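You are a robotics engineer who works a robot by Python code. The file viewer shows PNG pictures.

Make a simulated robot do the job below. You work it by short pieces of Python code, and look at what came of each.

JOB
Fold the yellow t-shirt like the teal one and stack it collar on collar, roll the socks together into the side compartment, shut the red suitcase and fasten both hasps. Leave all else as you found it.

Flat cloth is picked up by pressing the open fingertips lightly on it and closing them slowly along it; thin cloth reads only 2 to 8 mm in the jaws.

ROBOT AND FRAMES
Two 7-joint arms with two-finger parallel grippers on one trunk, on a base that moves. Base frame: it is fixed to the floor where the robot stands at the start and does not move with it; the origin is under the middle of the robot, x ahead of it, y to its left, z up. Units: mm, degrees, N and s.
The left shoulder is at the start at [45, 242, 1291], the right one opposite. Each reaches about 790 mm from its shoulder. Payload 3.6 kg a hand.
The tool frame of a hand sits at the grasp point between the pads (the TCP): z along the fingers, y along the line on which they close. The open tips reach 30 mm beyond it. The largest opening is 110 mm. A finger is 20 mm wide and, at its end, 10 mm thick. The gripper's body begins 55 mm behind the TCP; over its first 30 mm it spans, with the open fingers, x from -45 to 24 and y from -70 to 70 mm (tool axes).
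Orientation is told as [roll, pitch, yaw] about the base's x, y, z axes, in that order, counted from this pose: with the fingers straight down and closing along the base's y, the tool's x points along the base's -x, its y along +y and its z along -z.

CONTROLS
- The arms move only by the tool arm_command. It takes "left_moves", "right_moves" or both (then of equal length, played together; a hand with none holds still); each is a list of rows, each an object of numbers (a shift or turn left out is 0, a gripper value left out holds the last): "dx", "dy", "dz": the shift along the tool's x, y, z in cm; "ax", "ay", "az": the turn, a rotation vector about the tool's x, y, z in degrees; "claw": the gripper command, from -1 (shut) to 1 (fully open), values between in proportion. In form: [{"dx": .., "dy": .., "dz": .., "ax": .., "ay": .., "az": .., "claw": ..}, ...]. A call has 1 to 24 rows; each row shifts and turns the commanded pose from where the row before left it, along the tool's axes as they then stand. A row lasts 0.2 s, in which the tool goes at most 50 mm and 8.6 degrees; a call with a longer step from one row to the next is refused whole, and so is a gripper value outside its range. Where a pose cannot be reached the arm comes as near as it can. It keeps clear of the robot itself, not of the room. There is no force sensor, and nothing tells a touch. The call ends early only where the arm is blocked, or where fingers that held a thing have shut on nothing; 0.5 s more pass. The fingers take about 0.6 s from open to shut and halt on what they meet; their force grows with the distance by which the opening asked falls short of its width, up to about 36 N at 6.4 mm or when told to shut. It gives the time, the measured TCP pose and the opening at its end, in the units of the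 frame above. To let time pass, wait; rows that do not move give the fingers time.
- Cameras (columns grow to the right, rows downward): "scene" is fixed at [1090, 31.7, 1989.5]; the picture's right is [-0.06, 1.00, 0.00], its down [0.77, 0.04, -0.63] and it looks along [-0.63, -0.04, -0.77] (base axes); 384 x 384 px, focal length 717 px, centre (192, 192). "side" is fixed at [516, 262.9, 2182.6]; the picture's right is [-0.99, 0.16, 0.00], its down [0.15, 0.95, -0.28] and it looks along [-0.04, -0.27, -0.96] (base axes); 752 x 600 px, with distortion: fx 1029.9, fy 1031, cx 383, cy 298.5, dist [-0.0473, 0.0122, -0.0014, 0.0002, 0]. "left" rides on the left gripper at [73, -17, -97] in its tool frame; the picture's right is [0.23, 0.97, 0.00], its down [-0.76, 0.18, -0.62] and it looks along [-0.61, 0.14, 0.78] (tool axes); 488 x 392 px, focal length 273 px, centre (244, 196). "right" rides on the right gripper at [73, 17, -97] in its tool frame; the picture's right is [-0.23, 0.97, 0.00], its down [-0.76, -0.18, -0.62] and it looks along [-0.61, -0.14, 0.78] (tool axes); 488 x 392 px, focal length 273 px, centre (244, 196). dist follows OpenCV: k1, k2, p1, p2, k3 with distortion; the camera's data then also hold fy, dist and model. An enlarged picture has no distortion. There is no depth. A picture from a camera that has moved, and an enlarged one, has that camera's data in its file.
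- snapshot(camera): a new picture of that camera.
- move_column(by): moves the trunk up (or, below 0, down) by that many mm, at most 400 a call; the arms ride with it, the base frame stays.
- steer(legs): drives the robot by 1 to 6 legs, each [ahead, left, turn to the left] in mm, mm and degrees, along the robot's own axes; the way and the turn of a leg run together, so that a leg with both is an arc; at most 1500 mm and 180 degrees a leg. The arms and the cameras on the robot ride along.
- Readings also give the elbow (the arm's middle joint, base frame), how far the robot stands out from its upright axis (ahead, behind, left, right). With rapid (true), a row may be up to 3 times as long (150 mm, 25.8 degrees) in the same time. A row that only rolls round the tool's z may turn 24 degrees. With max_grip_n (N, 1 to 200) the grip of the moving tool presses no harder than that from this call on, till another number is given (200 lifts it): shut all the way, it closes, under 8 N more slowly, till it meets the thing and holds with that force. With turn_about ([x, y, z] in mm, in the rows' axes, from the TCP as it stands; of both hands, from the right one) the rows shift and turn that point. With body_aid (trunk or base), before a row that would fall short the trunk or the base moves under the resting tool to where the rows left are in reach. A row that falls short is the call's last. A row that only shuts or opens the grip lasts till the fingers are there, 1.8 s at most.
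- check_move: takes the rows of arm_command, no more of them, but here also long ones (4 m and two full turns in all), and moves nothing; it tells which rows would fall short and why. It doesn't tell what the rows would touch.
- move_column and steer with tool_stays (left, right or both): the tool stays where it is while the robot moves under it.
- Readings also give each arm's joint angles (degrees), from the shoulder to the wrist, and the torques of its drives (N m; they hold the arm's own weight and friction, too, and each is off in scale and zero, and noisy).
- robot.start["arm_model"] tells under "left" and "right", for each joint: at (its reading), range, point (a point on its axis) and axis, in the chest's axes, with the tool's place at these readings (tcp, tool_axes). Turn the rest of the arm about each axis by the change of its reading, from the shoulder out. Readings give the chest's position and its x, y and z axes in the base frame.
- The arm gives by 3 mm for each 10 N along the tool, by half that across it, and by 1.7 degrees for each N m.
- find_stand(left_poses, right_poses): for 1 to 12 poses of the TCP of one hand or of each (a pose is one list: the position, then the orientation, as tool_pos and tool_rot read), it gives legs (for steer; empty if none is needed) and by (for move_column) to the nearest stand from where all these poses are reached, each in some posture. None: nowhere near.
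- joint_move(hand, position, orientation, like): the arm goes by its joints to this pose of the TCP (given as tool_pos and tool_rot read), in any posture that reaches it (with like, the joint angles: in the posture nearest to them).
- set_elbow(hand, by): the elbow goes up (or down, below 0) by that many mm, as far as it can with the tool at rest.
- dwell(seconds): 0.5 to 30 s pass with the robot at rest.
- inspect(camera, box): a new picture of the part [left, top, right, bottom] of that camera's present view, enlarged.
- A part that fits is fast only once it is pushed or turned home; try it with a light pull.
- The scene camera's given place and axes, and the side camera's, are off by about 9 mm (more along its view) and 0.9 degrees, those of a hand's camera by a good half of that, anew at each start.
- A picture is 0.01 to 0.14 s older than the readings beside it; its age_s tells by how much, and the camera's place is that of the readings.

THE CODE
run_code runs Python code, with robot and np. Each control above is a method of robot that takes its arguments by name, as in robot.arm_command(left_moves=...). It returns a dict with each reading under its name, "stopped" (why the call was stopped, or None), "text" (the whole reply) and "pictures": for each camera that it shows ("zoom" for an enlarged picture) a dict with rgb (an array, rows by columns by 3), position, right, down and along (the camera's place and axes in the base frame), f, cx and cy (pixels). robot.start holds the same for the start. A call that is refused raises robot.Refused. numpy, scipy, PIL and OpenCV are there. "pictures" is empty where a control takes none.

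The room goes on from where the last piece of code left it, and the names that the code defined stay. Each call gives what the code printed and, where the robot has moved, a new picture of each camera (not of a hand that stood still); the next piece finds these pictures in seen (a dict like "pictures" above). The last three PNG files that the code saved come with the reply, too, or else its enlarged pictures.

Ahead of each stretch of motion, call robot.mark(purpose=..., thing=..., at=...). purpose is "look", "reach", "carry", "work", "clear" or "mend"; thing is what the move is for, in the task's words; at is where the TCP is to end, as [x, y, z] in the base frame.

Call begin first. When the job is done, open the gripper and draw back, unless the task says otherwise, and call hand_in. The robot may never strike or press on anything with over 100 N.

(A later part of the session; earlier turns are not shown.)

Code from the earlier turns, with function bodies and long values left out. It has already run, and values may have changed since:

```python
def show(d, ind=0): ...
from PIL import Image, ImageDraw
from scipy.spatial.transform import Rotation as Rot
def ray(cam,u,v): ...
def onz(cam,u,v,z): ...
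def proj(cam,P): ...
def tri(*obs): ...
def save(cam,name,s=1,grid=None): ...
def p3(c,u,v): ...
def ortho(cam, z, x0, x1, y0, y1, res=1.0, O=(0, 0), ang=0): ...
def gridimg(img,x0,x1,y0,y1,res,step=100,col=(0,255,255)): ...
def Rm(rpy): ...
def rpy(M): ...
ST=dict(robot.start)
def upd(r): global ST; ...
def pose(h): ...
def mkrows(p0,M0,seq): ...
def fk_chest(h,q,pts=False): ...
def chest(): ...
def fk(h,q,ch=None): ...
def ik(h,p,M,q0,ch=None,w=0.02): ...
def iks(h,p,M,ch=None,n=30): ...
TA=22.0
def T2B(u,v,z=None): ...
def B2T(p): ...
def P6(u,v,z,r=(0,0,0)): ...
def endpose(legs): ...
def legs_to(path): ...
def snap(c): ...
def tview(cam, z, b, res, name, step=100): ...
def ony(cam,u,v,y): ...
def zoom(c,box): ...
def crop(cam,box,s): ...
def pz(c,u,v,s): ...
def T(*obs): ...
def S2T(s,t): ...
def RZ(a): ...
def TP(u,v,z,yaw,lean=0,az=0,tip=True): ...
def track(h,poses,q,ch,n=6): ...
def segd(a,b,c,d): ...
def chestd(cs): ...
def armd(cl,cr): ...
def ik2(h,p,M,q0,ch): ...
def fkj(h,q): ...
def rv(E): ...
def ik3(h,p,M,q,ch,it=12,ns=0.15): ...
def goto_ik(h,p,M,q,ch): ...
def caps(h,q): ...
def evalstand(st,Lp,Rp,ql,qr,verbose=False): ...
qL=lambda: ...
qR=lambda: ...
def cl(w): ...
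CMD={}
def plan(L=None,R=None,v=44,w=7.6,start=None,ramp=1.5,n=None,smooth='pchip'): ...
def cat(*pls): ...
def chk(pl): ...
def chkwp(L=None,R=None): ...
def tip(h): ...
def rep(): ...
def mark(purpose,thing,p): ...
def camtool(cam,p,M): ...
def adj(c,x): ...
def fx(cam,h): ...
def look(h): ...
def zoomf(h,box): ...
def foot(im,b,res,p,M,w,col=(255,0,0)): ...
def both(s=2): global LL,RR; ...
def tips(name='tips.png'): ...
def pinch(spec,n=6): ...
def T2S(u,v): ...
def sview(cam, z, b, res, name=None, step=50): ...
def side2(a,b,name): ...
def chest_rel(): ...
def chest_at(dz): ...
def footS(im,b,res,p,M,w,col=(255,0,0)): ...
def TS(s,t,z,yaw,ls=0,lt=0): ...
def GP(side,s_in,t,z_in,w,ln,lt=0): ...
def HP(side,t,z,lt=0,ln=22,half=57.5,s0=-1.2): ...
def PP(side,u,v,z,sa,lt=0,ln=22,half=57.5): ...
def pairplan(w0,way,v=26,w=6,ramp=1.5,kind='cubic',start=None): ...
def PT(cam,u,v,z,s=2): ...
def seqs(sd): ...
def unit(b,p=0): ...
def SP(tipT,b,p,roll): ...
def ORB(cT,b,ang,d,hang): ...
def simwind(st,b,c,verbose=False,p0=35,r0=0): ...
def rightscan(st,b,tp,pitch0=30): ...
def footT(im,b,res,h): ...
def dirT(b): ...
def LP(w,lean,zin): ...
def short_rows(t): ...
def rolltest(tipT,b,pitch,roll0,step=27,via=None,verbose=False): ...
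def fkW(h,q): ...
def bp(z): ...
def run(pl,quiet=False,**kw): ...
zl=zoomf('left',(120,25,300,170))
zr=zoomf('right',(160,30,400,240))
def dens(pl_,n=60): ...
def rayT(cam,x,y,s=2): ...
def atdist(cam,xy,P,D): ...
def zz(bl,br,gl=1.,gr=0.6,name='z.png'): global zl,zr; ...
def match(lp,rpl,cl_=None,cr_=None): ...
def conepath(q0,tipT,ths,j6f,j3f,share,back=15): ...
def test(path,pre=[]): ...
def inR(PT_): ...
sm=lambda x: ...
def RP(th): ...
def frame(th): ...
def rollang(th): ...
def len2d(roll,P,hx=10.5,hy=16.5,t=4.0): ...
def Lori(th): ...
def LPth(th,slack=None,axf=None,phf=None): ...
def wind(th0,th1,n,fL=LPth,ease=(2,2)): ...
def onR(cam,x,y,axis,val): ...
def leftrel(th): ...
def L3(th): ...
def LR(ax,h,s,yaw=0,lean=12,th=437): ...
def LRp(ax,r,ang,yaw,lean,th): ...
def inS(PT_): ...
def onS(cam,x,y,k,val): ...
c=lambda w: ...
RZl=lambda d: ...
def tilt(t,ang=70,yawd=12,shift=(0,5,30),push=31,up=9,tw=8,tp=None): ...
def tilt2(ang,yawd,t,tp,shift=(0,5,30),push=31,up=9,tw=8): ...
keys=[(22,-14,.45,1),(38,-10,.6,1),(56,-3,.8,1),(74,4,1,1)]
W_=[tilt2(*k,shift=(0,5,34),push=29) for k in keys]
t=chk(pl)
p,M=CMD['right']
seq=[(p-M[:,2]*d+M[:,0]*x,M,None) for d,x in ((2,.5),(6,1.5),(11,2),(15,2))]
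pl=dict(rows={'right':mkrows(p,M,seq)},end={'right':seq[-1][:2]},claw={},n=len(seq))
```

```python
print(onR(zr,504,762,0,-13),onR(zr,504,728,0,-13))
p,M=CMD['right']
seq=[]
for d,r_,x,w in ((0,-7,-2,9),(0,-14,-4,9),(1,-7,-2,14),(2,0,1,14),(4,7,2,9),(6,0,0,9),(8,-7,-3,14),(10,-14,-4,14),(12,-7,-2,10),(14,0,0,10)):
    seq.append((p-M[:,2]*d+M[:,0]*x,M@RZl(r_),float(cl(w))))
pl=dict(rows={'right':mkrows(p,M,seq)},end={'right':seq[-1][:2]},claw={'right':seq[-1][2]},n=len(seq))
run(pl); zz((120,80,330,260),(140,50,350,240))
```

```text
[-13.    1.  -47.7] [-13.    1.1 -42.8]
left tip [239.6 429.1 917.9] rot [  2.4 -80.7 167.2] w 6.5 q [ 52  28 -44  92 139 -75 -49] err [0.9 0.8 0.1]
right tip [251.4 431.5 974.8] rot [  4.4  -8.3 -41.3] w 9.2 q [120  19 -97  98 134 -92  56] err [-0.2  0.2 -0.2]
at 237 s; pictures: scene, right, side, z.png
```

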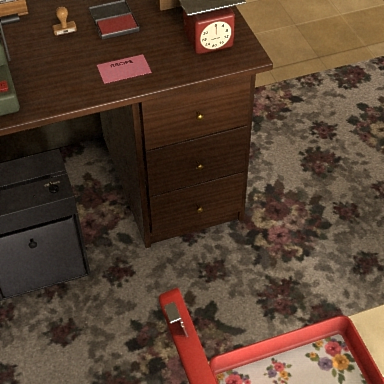

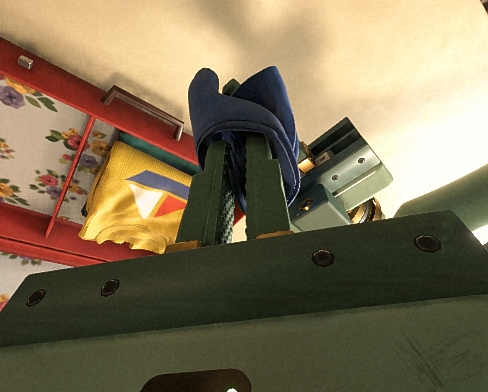

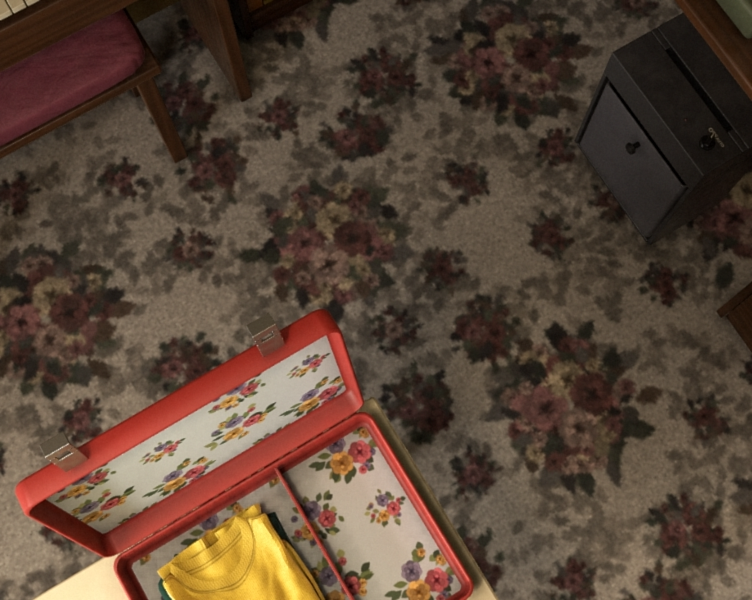

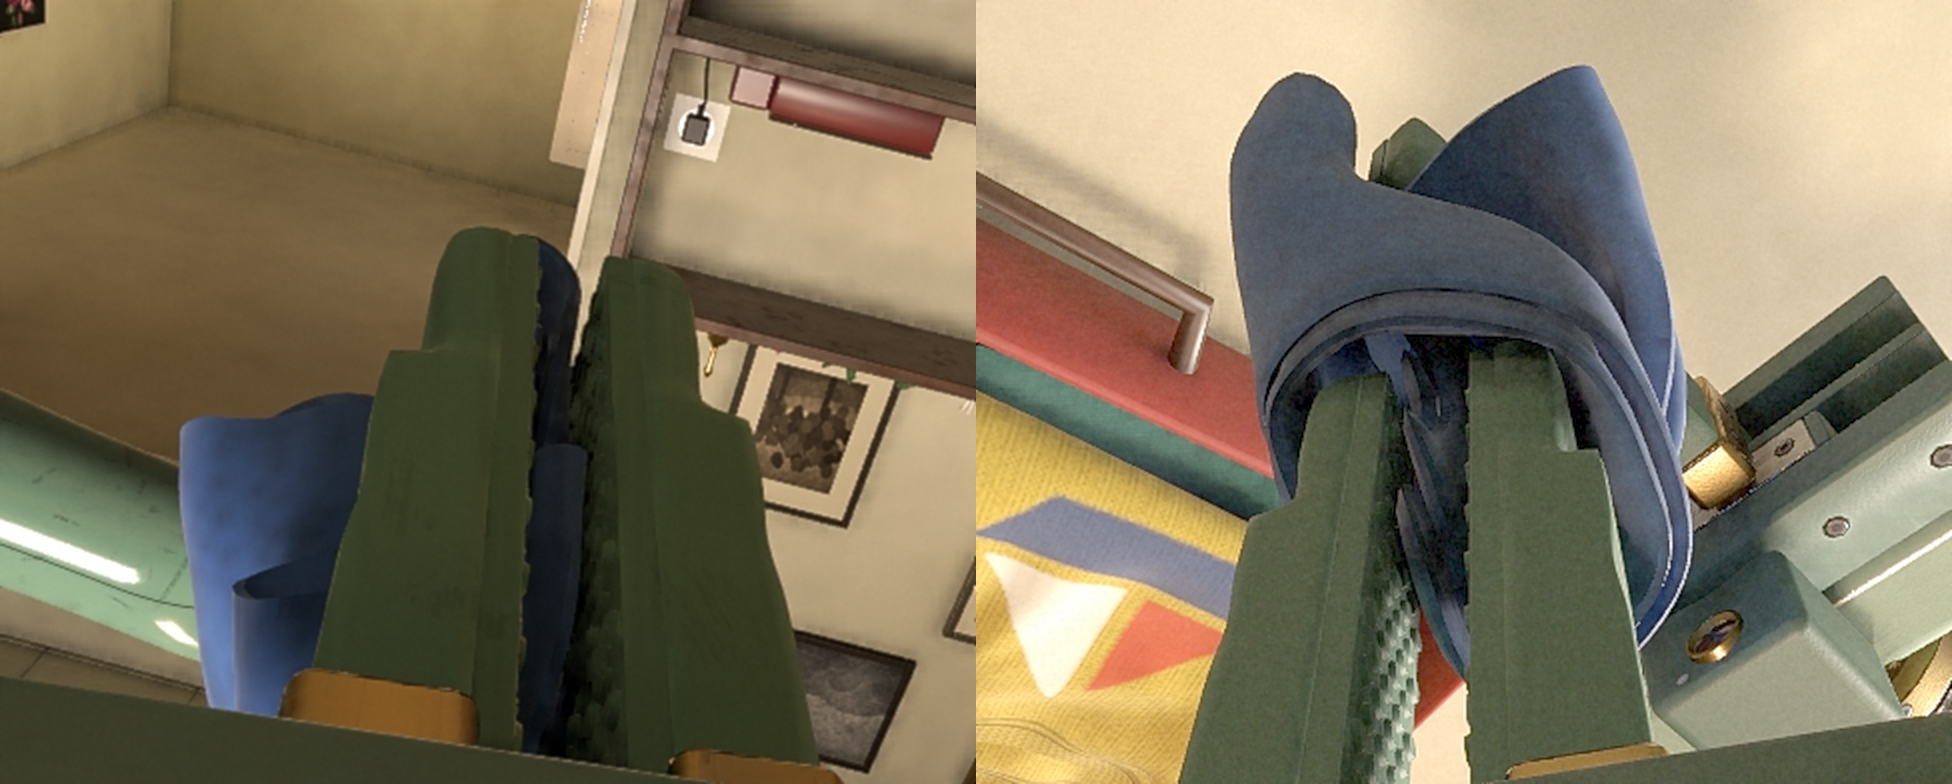

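```python
print(onR(zr,490,678,0,-13))
p,M=CMD['right']
seq=[]
for d,r_,x,y,w in ((0,-4,1,-2,14),(0,-9,3,-4,18),(1,-3,4,-5,20),(3,4,1,-5,20),(6,-3,0,-6,20),(9,-9,3,-5,20),(12,-3,4,-5,20),(15,0,2,-5,20)):
    seq.append((p-M[:,2]*d+M[:,0]*x+M[:,1]*y,M@RZl(r_),float(cl(w))))
pl=dict(rows={'right':mkrows(p,M,seq)},end={'right':seq[-1][:2]},claw={'right':seq[-1][2]},n=len(seq))
run(pl); zz((120,80,330,260),(140,40,350,230))
```

```text
[-13.   -0.4 -34.5]
left tip [239.4 429.  917.9] rot [  2.3 -80.7 167.3] w 6.5 q [ 52  28 -44  92 139 -75 -49] err [0.8 0.6 0.1]
right tip [244.2 429.1 989.2] rot [  4.2  -8.4 -41.1] w 21.1 q [122  20 -96  98 136 -94  56] err [-0.1 -0.1  0.1]
at 240 s; pictures: scene, right, side, z.png
```

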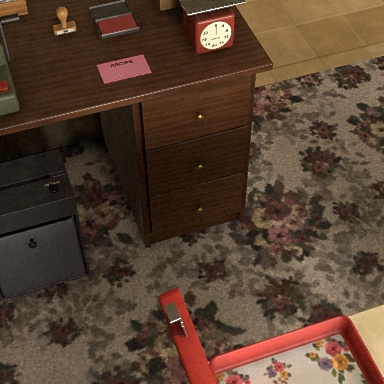

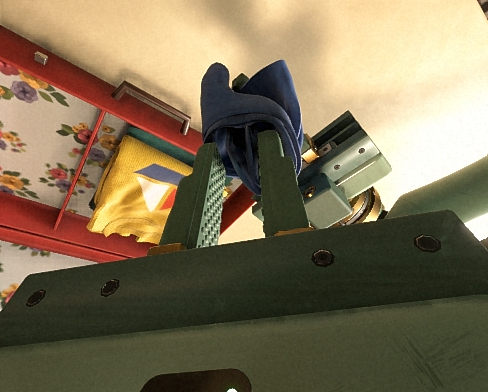

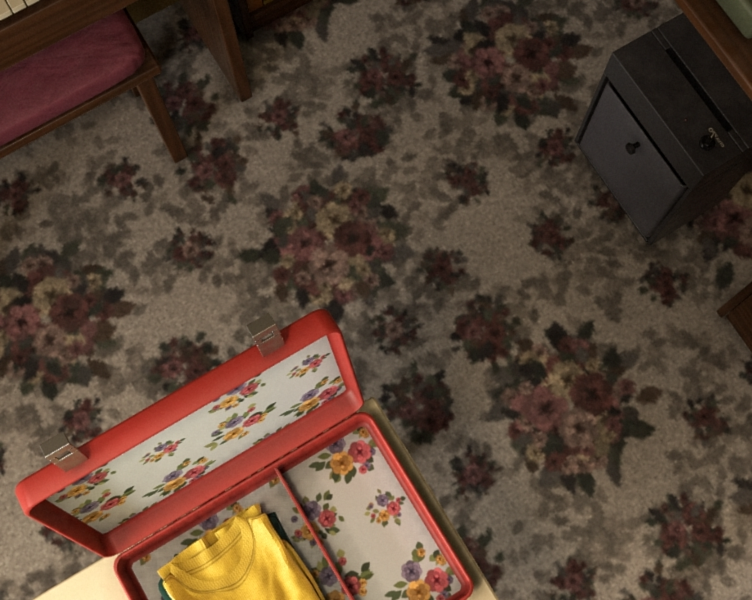

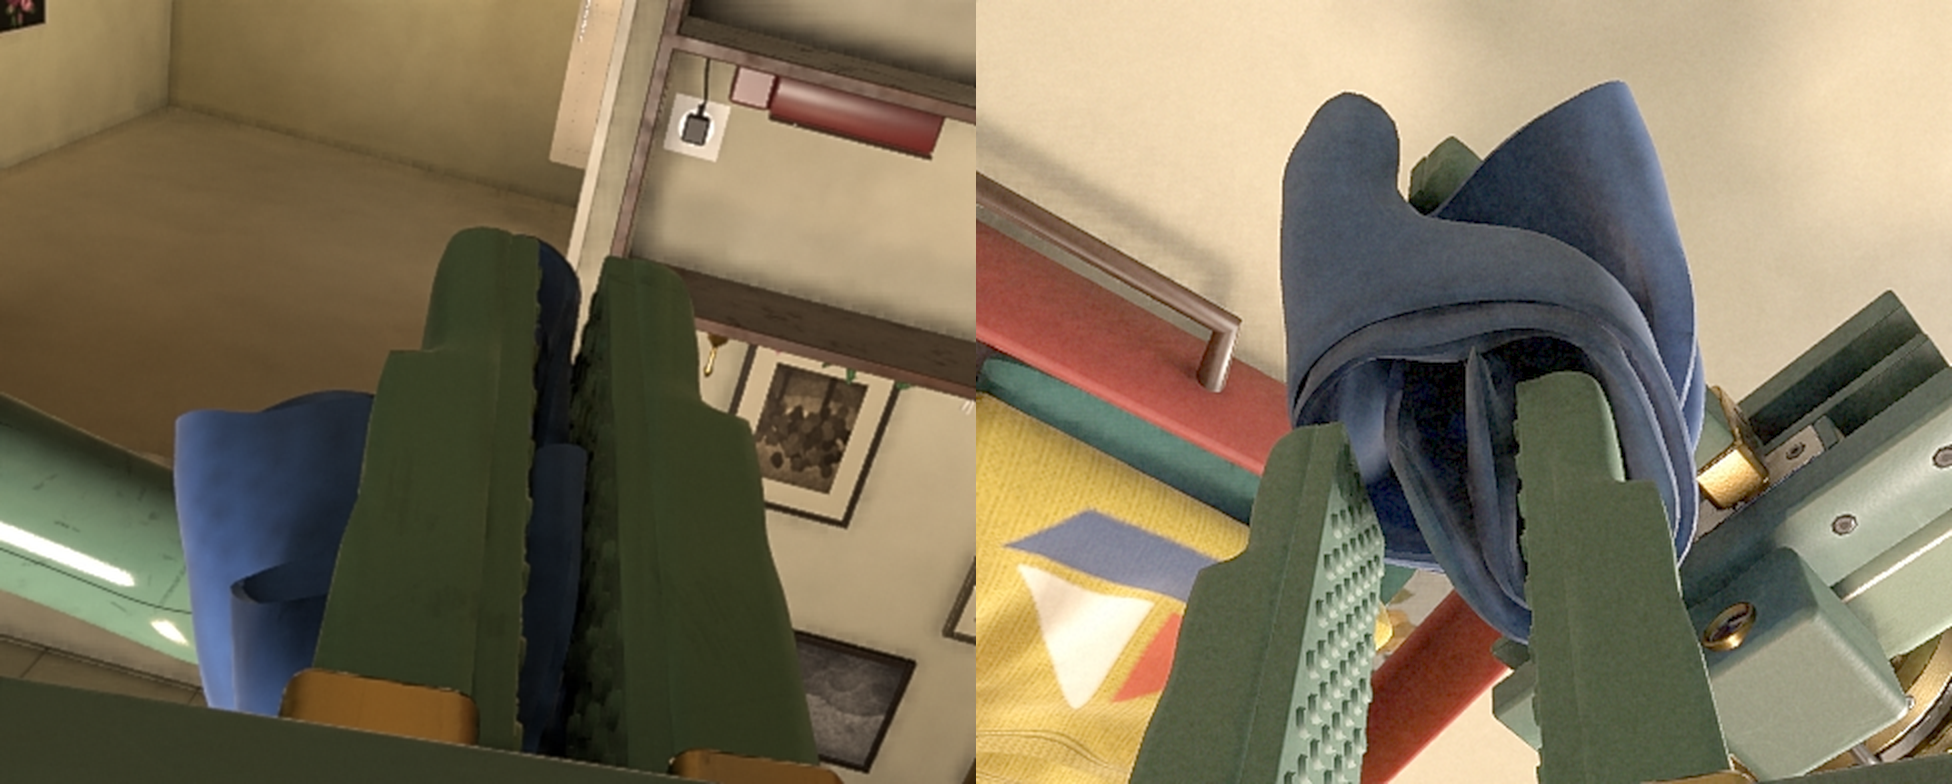

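```python
p,M=CMD['right']
seq=[(p-M[:,2]*d+M[:,0]*x+M[:,1]*y,M,None) for d,x,y in ((4,0,0),(11,0,-1),(20,0,-2),(31,0,-3),(42,0,-4),(48,0,-4))]
pl=dict(rows={'right':mkrows(p,M,seq)},end={'right':seq[-1][:2]},claw={},n=len(seq))
zr_prev=zr
run(pl); zz((120,80,330,260),(160,30,340,190))
```

```text
left tip [239.6 429.1 917.9] rot [  2.3 -80.7 167.2] w 6.5 q [ 52  27 -44  92 139 -75 -49] err [0.9 0.7 0.1]
right tip [ 233.7  429.  1036.7] rot [  4.1  -8.5 -41.1] w 21.1 q [127  21 -95  96 144 -99  55] err [-0.8  0.8  0.5]
at 242 s; pictures: scene, right, side, z.png
```

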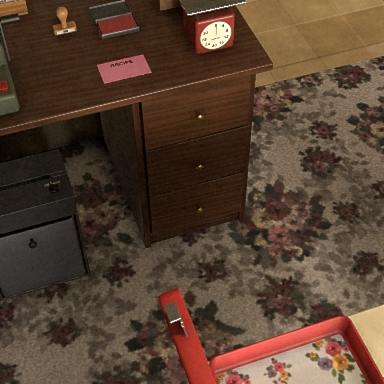

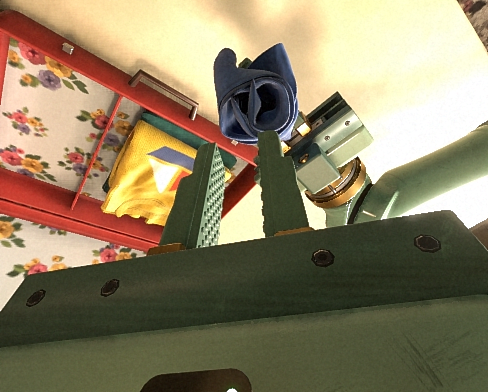

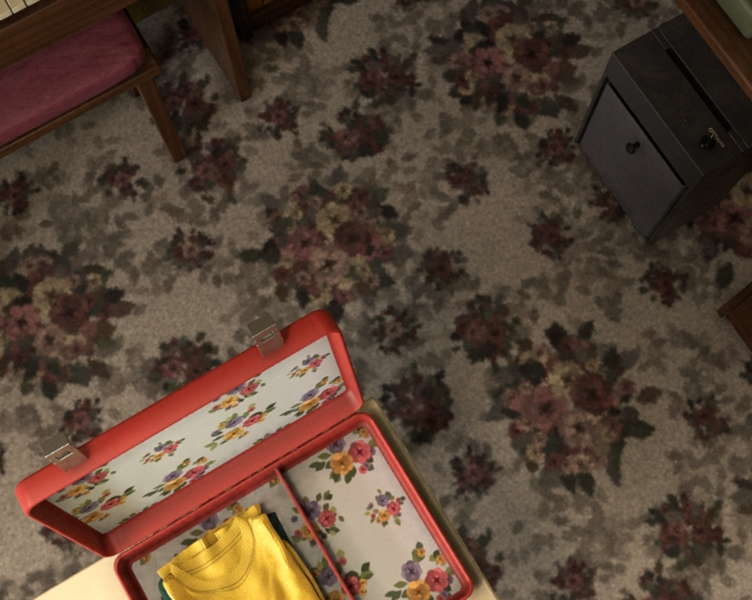

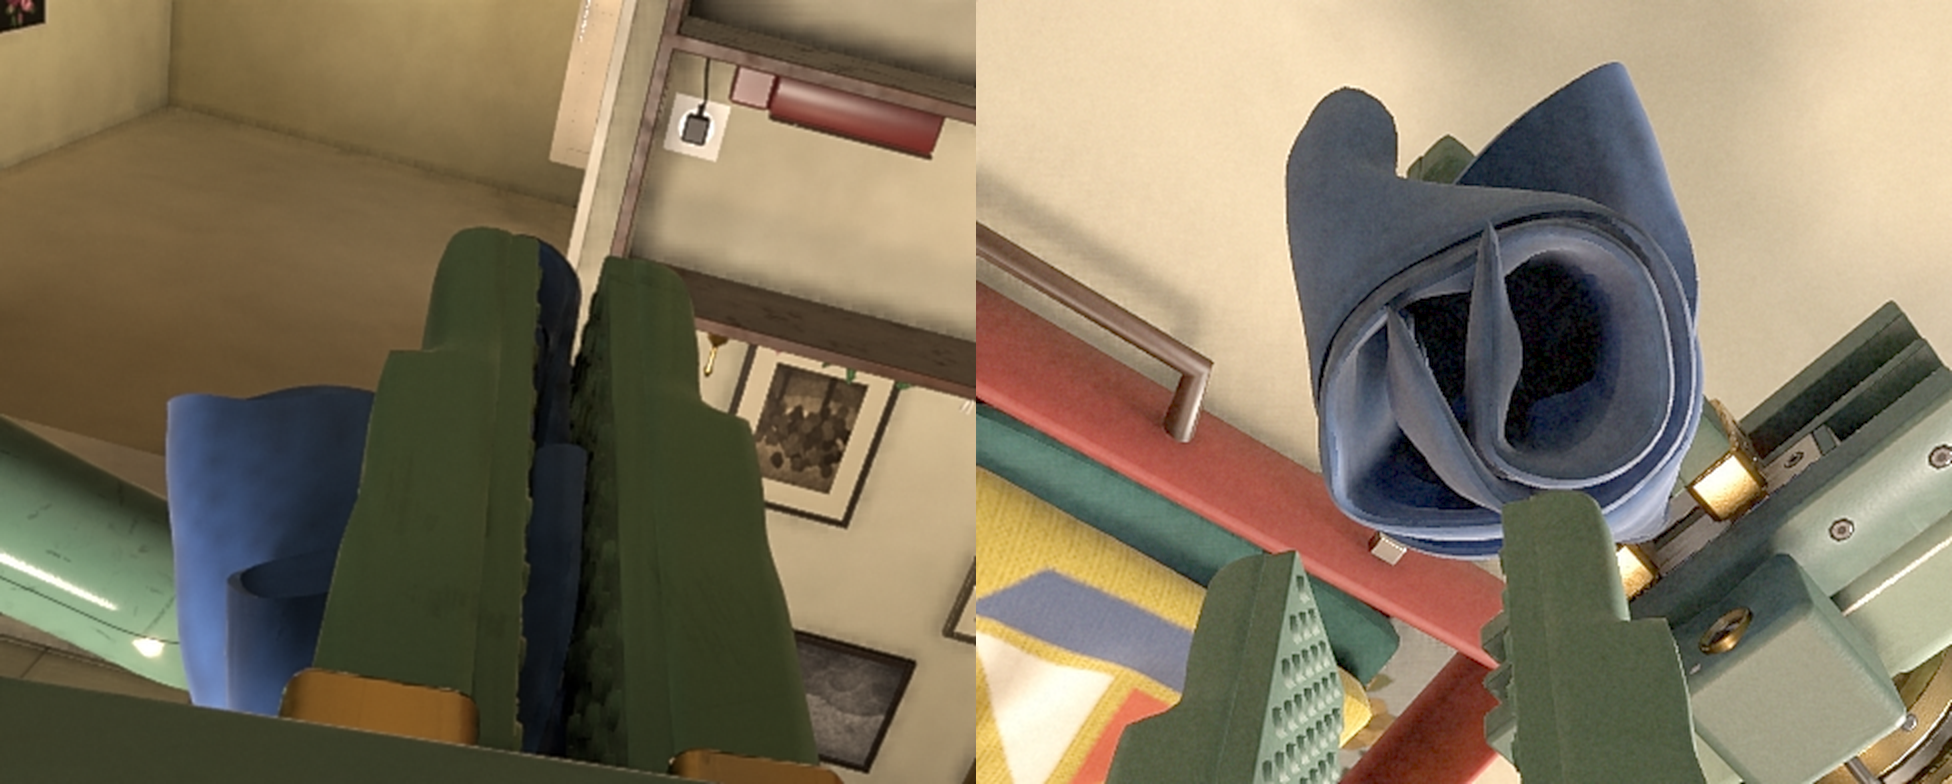

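```python
def inL(PT_):
    p,M=pose('left'); q=M.T@(T2B(*PT_)-p); return np.array([q[0],q[1],q[2]-30]).round(1)
for nm,p1_,p2_ in (('B toe corner',(499,347),(514,222)),('A toe corner',(420,392),(416,305)),('cuff corner',(640,83),(638,64)),('heel bump',(372,95),(372,89)),('finger',(476,138),(472,136))):
    P,e=T(pz(zr_prev,*p1_,2),pz(zr,*p2_,2)); print(nm,P,inL(P),e)
P,e=T(pz(zl,170,398,2),pz(zr,638,64,2)); print('cuff corner L/R',P,inL(P),e)
for xy in ((600,488),(705,380),(600,210),(420,290),(350,400),(365,505),(470,535),(470,556)):
    print(xy,[inL(PT(zr,*xy,z)).round().tolist() for z in (975,990,1005)])
```

```text
B toe corner [ 213.4  466.8 1039.9] [-125.9  -31.5   12.5] [0.1, 0.1]
A toe corner [ 219.5  448.8 1016.9] [-101.6  -15.1    7. ] [1.2, 1.2]
cuff corner [245.1 472.2 953.1] [-35.5 -43.2  -3.3] [0.2, 0.2]
heel bump [225.1 439.6 915.1] [ 0.1 -7.7 16.4] [0.0, 0.0]
finger [245.5 441.6 907.4] [ 10.8 -13.5  -1.8] [0.1, 0.1]
cuff corner L/R [252.5 470.6 934. ] [-15.4 -43.1  -7.7] [0.5, 0.5]
(600, 488) [[-51.0, -3.0, -43.0], [-67.0, -7.0, -36.0], [-84.0, -11.0, -29.0]]
(705, 380) [[-52.0, -25.0, -40.0], [-68.0, -27.0, -33.0], [-84.0, -30.0, -26.0]]
(600, 210) [[-57.0, -30.0, -9.0], [-72.0, -31.0, -5.0], [-88.0, -33.0, -1.0]]
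(420, 290) [[-58.0, -5.0, -0.0], [-74.0, -9.0, 3.0], [-89.0, -13.0, 6.0]]
(350, 400) [[-57.0, 14.0, -5.0], [-73.0, 8.0, -1.0], [-89.0, 3.0, 3.0]]
(365, 505) [[-55.0, 25.0, -18.0], [-71.0, 18.0, -14.0], [-87.0, 12.0, -9.0]]
(470, 535) [[-52.0, 17.0, -34.0], [-68.0, 12.0, -28.0], [-85.0, 6.0, -22.0]]
(470, 556) [[-52.0, 20.0, -37.0], [-68.0, 14.0, -31.0], [-84.0, 8.0, -24.0]]
at 242 s; pictures: none, as the robot has not moved
```

```python
for nm,xy in (('U bottom',(600,488)),('U left',(520,455)),('U right',(680,440)),('right',(700,350)),('toe B',(514,230)),('toe A',(418,310)),('A bend',(500,495)),('front',(600,215))):
    print(nm,[onR(zr,*xy,2,30+z).tolist() for z in (22,28,36,45)])
print('prev hook',[onR(zr_prev,555,640,2,30+z).tolist() for z in (22,28,36)])
```

```text
U bottom [[-0.8, 19.0, 22.0], [-3.6, 19.0, 28.0], [-7.5, 19.1, 36.0], [-11.8, 19.1, 45.0]]
U left [[5.5, 10.4, 22.0], [2.9, 10.1, 28.0], [-0.6, 9.7, 36.0], [-4.5, 9.2, 45.0]]
U right [[3.1, 29.2, 22.0], [0.4, 29.6, 28.0], [-3.2, 30.2, 36.0], [-7.3, 30.8, 45.0]]
right [[13.2, 32.7, 22.0], [10.9, 33.2, 28.0], [7.8, 34.0, 36.0], [4.4, 34.8, 45.0]]
toe B [[30.5, 14.8, 22.0], [28.9, 14.6, 28.0], [26.7, 14.4, 36.0], [24.3, 14.2, 45.0]]
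toe A [[24.6, 2.7, 22.0], [22.8, 2.1, 28.0], [20.3, 1.3, 36.0], [17.5, 0.3, 45.0]]
A bend [[1.0, 7.1, 22.0], [-1.8, 6.6, 28.0], [-5.5, 6.0, 36.0], [-9.7, 5.3, 45.0]]
front [[29.9, 24.0, 22.0], [28.3, 24.2, 28.0], [26.1, 24.5, 36.0], [23.6, 24.8, 45.0]]
prev hook [[-10.3, 11.8, 22.0], [-15.1, 11.1, 28.0], [-21.4, 10.3, 36.0]]
at 242 s; pictures: none, as the robot has not moved
```

```python
p,M=CMD['right']; pe=p+M@np.array([2.,17.,0.])
pl=plan(None,[(pe,M,10)],v=8,start=CMD,ramp=1)
mark('work','socks',pe+M[:,2]*45)
zr_prev=zr; run(pl); zz((120,80,330,260),(130,30,310,190))
```

```text
left tip [239.6 429.  918. ] rot [  2.4 -80.7 167.2] w 6.5 q [ 52  28 -44  92 139 -75 -49] err [0.9 0.7 0.2]
right tip [ 243.7  442.4 1037.3] rot [  4.2  -8.4 -41.2] w 10.4 q [128  20 -95  97 144 -98  58] err [-0.1  0.3  0.1]
at 243 s; pictures: scene, right, side, z.png
```

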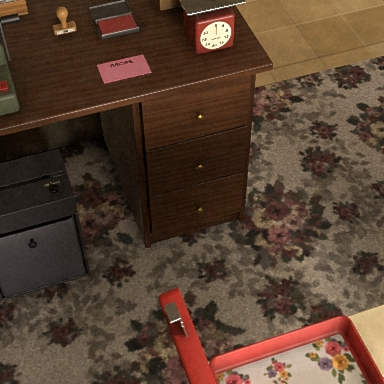

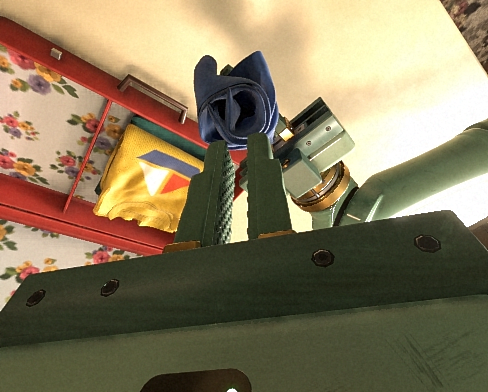

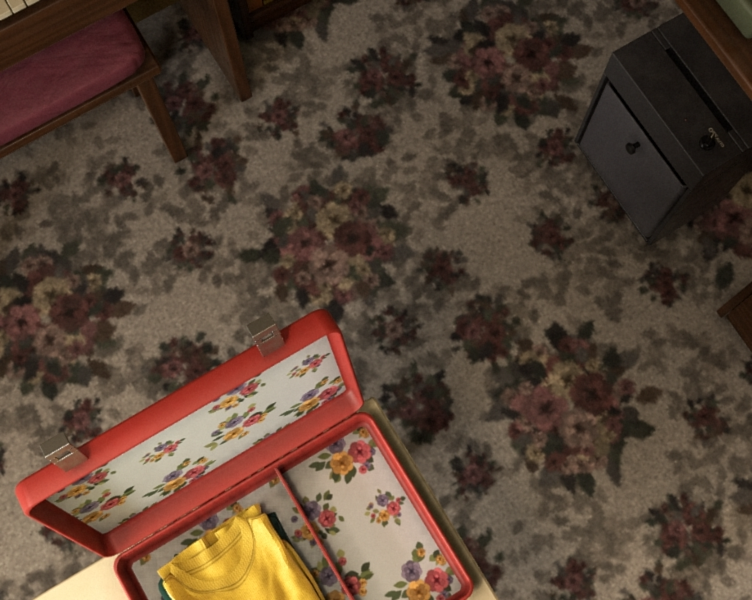

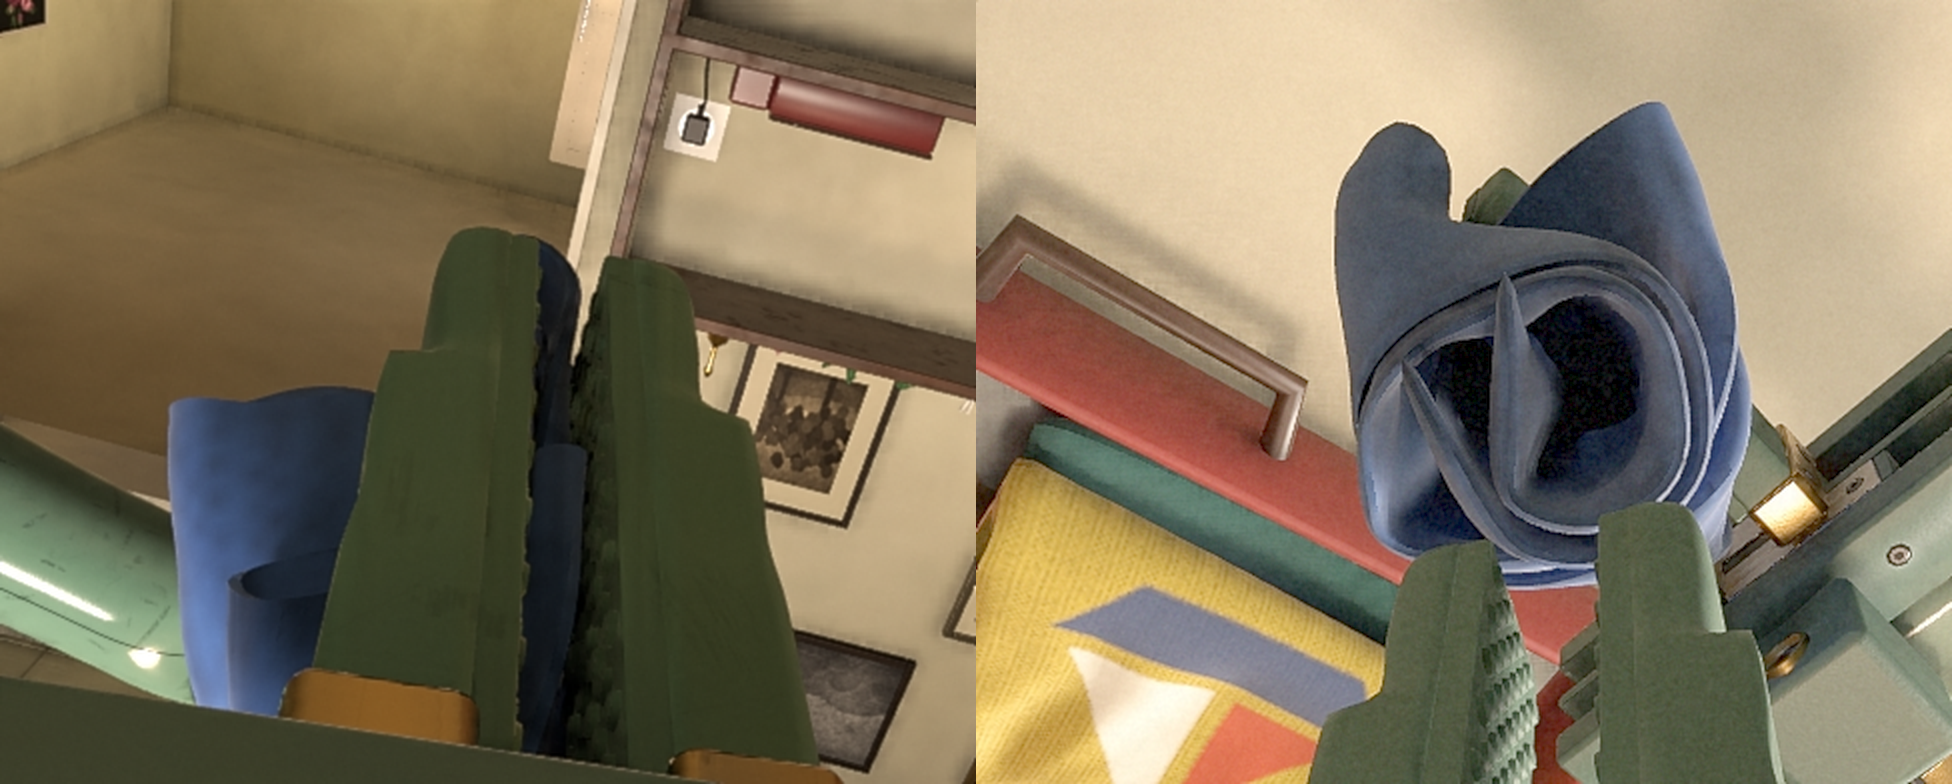

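```python
for nm,p1_,p2_ in (('B toe corner',(514,222),(529,272)),('A toe corner',(415,305),(428,358)),('cuff corner',(640,64),(678,102)),('heel bump',(372,88),(424,122)),('finger',(472,136),(528,168)),('U bottom',(600,488),(606,534)),('right rim',(697,370),(708,420)),('outer left',(346,400),(382,432))):
    P,e=T(pz(zr_prev,*p1_,2),pz(zr,*p2_,2)); print(nm,P,'R',inR(P),'L',inL(P),e)
```

```text
B toe corner [229.6 455.6 995.8] R [25.2 -2.2 38.2] L [-79.3 -23.8   1.8] [0.5, 0.5]
A toe corner [ 221.8  444.7 1007.8] R [ 22.1 -14.7  25.6] L [-92.  -11.6   5.5] [0.6, 0.6]
cuff corner [250.6 470.8 939.4] R [27.7 18.8 96.5] L [-20.9 -42.9  -6.8] [0.1, 0.1]
heel bump [225.2 439.6 914.3] R [ 29.9 -23.1 118.5] L [ 1.  -7.8 16.4] [0.1, 0.1]
finger [245.2 441.7 908.3] R [ 17.3  -9.  127.5] L [ 10.  -13.5  -1.7] [0.1, 0.1]
U bottom [ 244.8  445.5 1026.5] R [ 2.8  2.2 10.7] L [-106.9  -16.4  -19.7] [0.4, 0.4]
right rim [ 252.1  458.3 1012.4] R [ 7.7 15.6 25.2] L [-92.3 -30.4 -22.2] [0.6, 0.6]
outer left [230.  419.3 980.8] R [  3.4 -30.5  54.5] L [-63.2  11.7  -2.6] [0.1, 0.1]
at 243 s; pictures: none, as the robot has not moved
```

```python
p,M=CMD['right']; pe=p+M@np.array([0.,-1.,46.])
pl=plan(None,[(pe,M)],v=9,start=CMD,ramp=1.5)
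run(pl); zz((120,80,330,260),(150,50,340,220))
```

```text
left tip [239.5 429.1 918. ] rot [  2.4 -80.7 167.2] w 6.5 q [ 52  28 -44  92 139 -75 -49] err [0.8 0.7 0.2]
right tip [250.  440.5 991.9] rot [  4.2  -8.4 -41.2] w 10.4 q [123  19 -96 100 136 -93  58] err [-0.6  0.6  0.2]
at 245 s; pictures: scene, right, side, z.png
```

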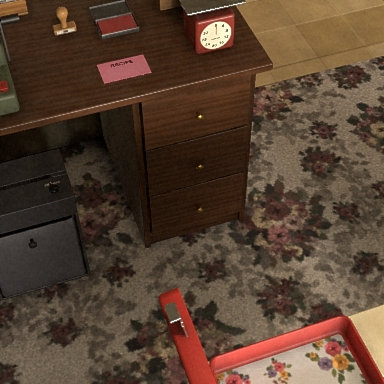

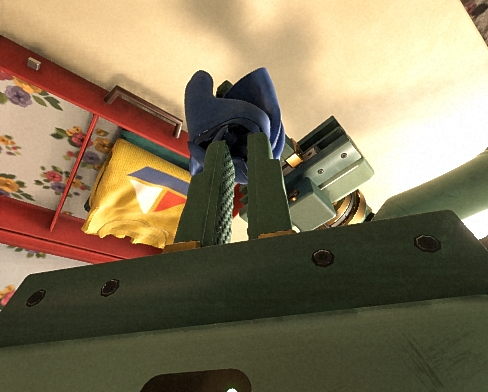

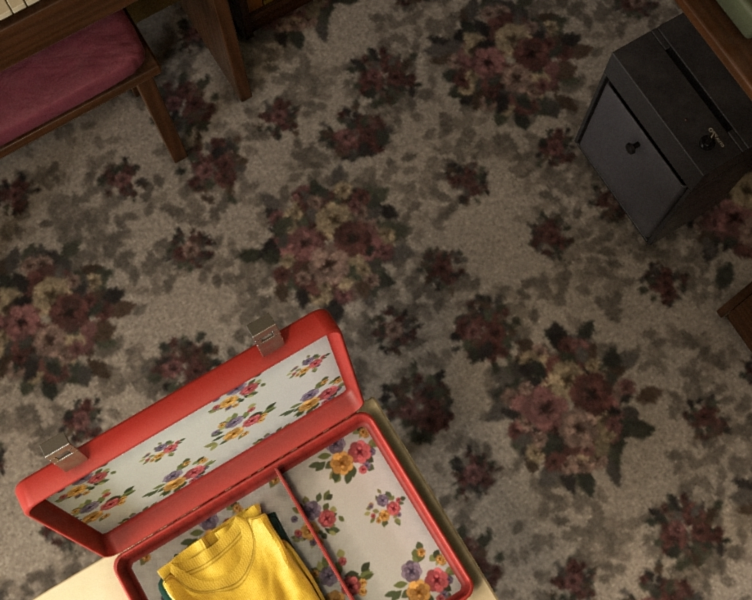

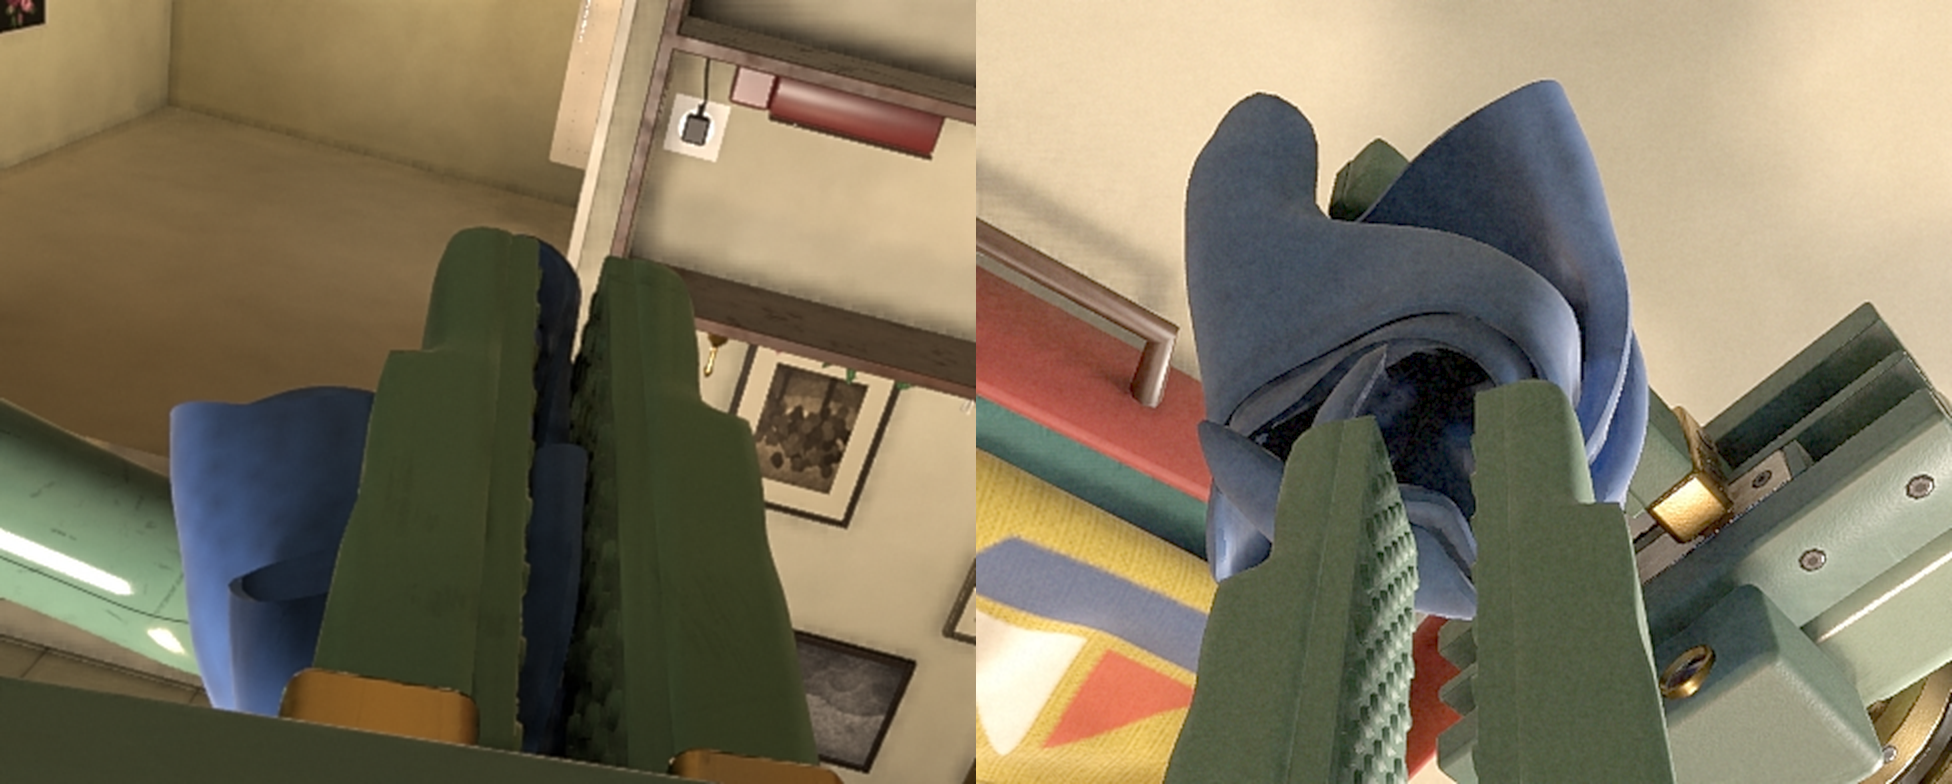

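```python
def lidpt(th,r,n,u): 
    t=np.radians(th); return (u,27+r*np.cos(t)-n*np.sin(t),820+r*np.sin(t)+n*np.cos(t))
def LQ(u,v,z,lv,lu,yaw=180):
    """tips at u,v,z; wrist leans lv toward +v and lu toward the robot (-u)"""
    M=Rot.from_rotvec(-unit(0)*np.radians(lv)).as_matrix()@Rot.from_rotvec(-unit(90)*np.radians(lu)).as_matrix()@Rm([0,0,yaw+TA])
    return T2B(u,v,z)-30*M[:,2],M
Ltest=[LQ(135,220,900,20,0),LQ(135,170,784,35,0),LQ(170,150,950,20,10),LQ(215,0,1130,10,20),LQ(*lidpt(105,255,20,215),10,20),LQ(*lidpt(75,255,20,215),25,20),LQ(*lidpt(45,255,20,215),42,20),LQ(*lidpt(3,262,20,215),60,20),
       LQ(338,335,860,30,20),LQ(338,312,800,55,20),LQ(97,335,860,30,0),LQ(97,312,800,55,0)]
park=TP(-20,-200,930,-20)
Rtest=[park]*7+[TP(200,-40,900,-90)]+[TP(338,15,815,-90,lean=20,az=200)]*2+[TP(97,15,815,-90,lean=10,az=270)]*2
ql0=np.array([92,20,-82,97,115,-107,-70.]); qr0=np.array([110,30,-100,110,125,-95,20.])
for stx in ((-300,130,0,-180),(-280,160,-8,-180),(-330,120,0,-180),(-300,130,0,-100),(-300,200,-15,-180)):
    print(stx,evalstand(stx,Ltest,Rtest,ql0,qr0))
print(evalstand((-300,130,0,-180),Ltest,Rtest,ql0,qr0,True))
```

```text
(-300, 130, 0, -180) err 0 25 margin 6 0 chest 115 arms 128
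(-280, 160, -8, -180) err 0 10 margin 4 0 chest 136 arms 140
(-330, 120, 0, -180) err 0 8 margin 6 0 chest 115 arms 140
(-300, 130, 0, -100) err 0 14 margin 5 0 chest 130 arms 138
(-300, 200, -15, -180) err 0 0 margin 2 5 chest 144 arms 147
[ 88.  43. -72. 121. 119. -99. -73.] 0.0 [ 139.   92. -114.  144.  147. -123.  116.] 25.3 chest 162 arms 327
[ 61.  40. -68. 114.  95. -76. -95.] 0.0 [ 137.   92. -112.  144.  147. -123.  116.] 25.3 chest 162 arms 335
[  95.   29.  -72.  116.  113. -102.  -62.] 0.0 [ 135.   92. -110.  144.  147. -123.  116.] 25.3 chest 161 arms 267
[ 126.   -8.  -76.   68.  129. -116.  -61.] 0.0 [ 133.   92. -109.  144.  147. -123.  116.] 25.3 chest 146 arms 182
[ 121.  -17.  -81.   62.  120. -107.  -64.] 0.0 [ 132.   92. -107.  144.  147. -123.  116.] 25.3 chest 115 arms 128
[114.  17. -75. 100. 114. -96. -60.] 0.0 [ 131.   92. -106.  144.  146. -122.  116.] 25.3 chest 162 arms 252
[ 90.  46. -63. 120. 105. -77. -78.] 0.0 [ 130.   92. -105.  144.  146. -122.  116.] 25.3 chest 162 arms 361
[  49.   63.  -52.  112.  117.  -40. -140.] 0.0 [ 136.   30. -132.  106.  134.  -73.  169.] 0.0 chest 245 arms 272
[  77.   47.  -64.   87.  105.  -73. -121.] 0.0 [ 115.   21. -127.   83.  106.  -52.  167.] 0.0 chest 242 arms 219
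[  58.   41.  -49.   74.  123.  -61. -151.] 0.0 [ 114.   21. -125.   83.  105.  -53.  167.] 0.0 chest 244 arms 246
[  66.   72.  -61.  128.  119.  -81. -107.] 0.0 [ 137.   20. -147.  124.  118.  -33.  172.] 11.8 chest 163 arms 231
[  42.   71.  -56.  115.  134.  -56. -151.] 0.0 [ 137.   20. -147.  124.  118.  -33.  172.] 11.8 chest 163 arms 257
err 0 25 margin 6 0 chest 115 arms 128
at 245 s; pictures: none, as the robot has not moved
```

```python
cs=snap('scene'); cd=snap('side')
for nm,xy,z in (('drawers R',(245,217),0),('drawers L',(148,247),0),('desk top corner',(272,66),750),('box',(88,275),0),('box2',(0,295),0),('img right edge',(383,200),0),('img right edge2',(383,300),0)):
    print(nm,np.round(PT(cs,*xy,z,1)))
print(ST['stands out'])
# left camera looks toward the near end right now
c=look('left'); Image.fromarray(c['rgb'][::-1,::-1]).resize((976,784),Image.LANCZOS).save('l.png')
```

```text
drawers R [-801.  458.    0.]
drawers L [-787.  102.    0.]
desk top corner [-721.  456.  750.]
box [-743. -116.    0.]
box2 [-760. -401.    0.]
img right edge [-714.  950.    0.]
img right edge2 [-349.  754.   -0.]
[590.0, 310.0, 450.0, 370.0]
at 245 s; pictures: l.png
```

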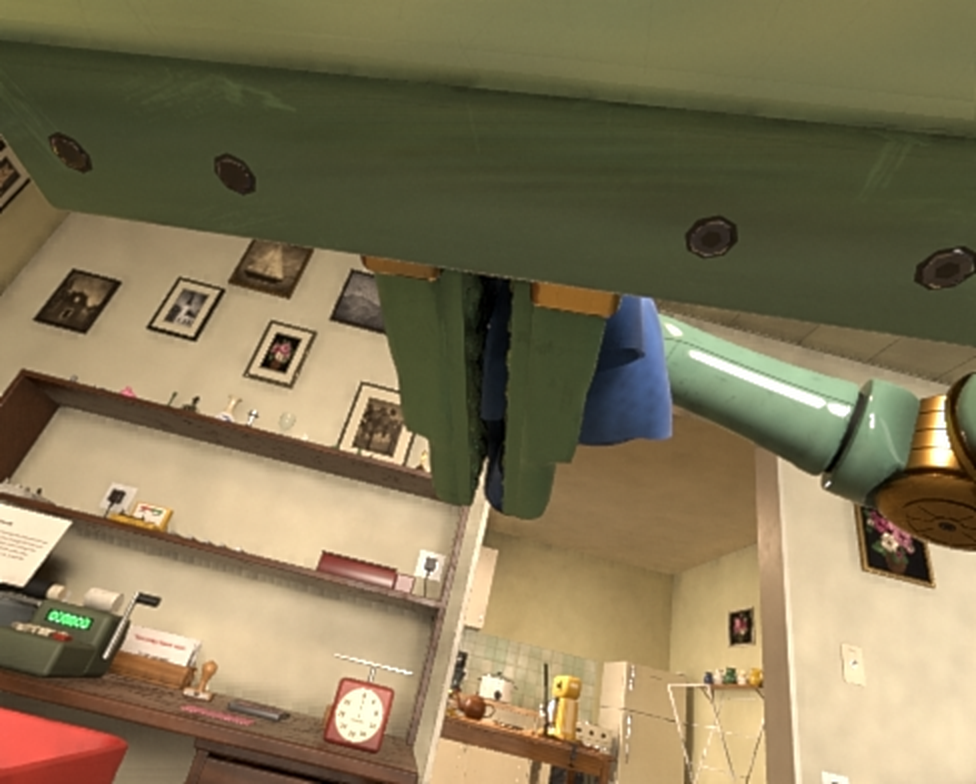

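```python
p,M=CMD['right']; pe=p+M@np.array([0.,0.,-45.])
pl=plan(None,[(pe,M)],v=18,start=CMD,ramp=1)
mark('clear','socks',pe)
run(pl); zz((120,80,330,260),(130,30,310,190))
```

```text
left tip [239.5 429.2 918. ] rot [  2.4 -80.7 167.2] w 6.5 q [ 52  27 -44  92 139 -75 -49] err [0.8 0.8 0.2]
right tip [ 243.2  441.6 1036.1] rot [  4.2  -8.4 -41.2] w 10.4 q [128  20 -95  97 143 -98  58] err [-0.1  0.2 -0. ]
at 246 s; pictures: scene, right, side, z.png
```

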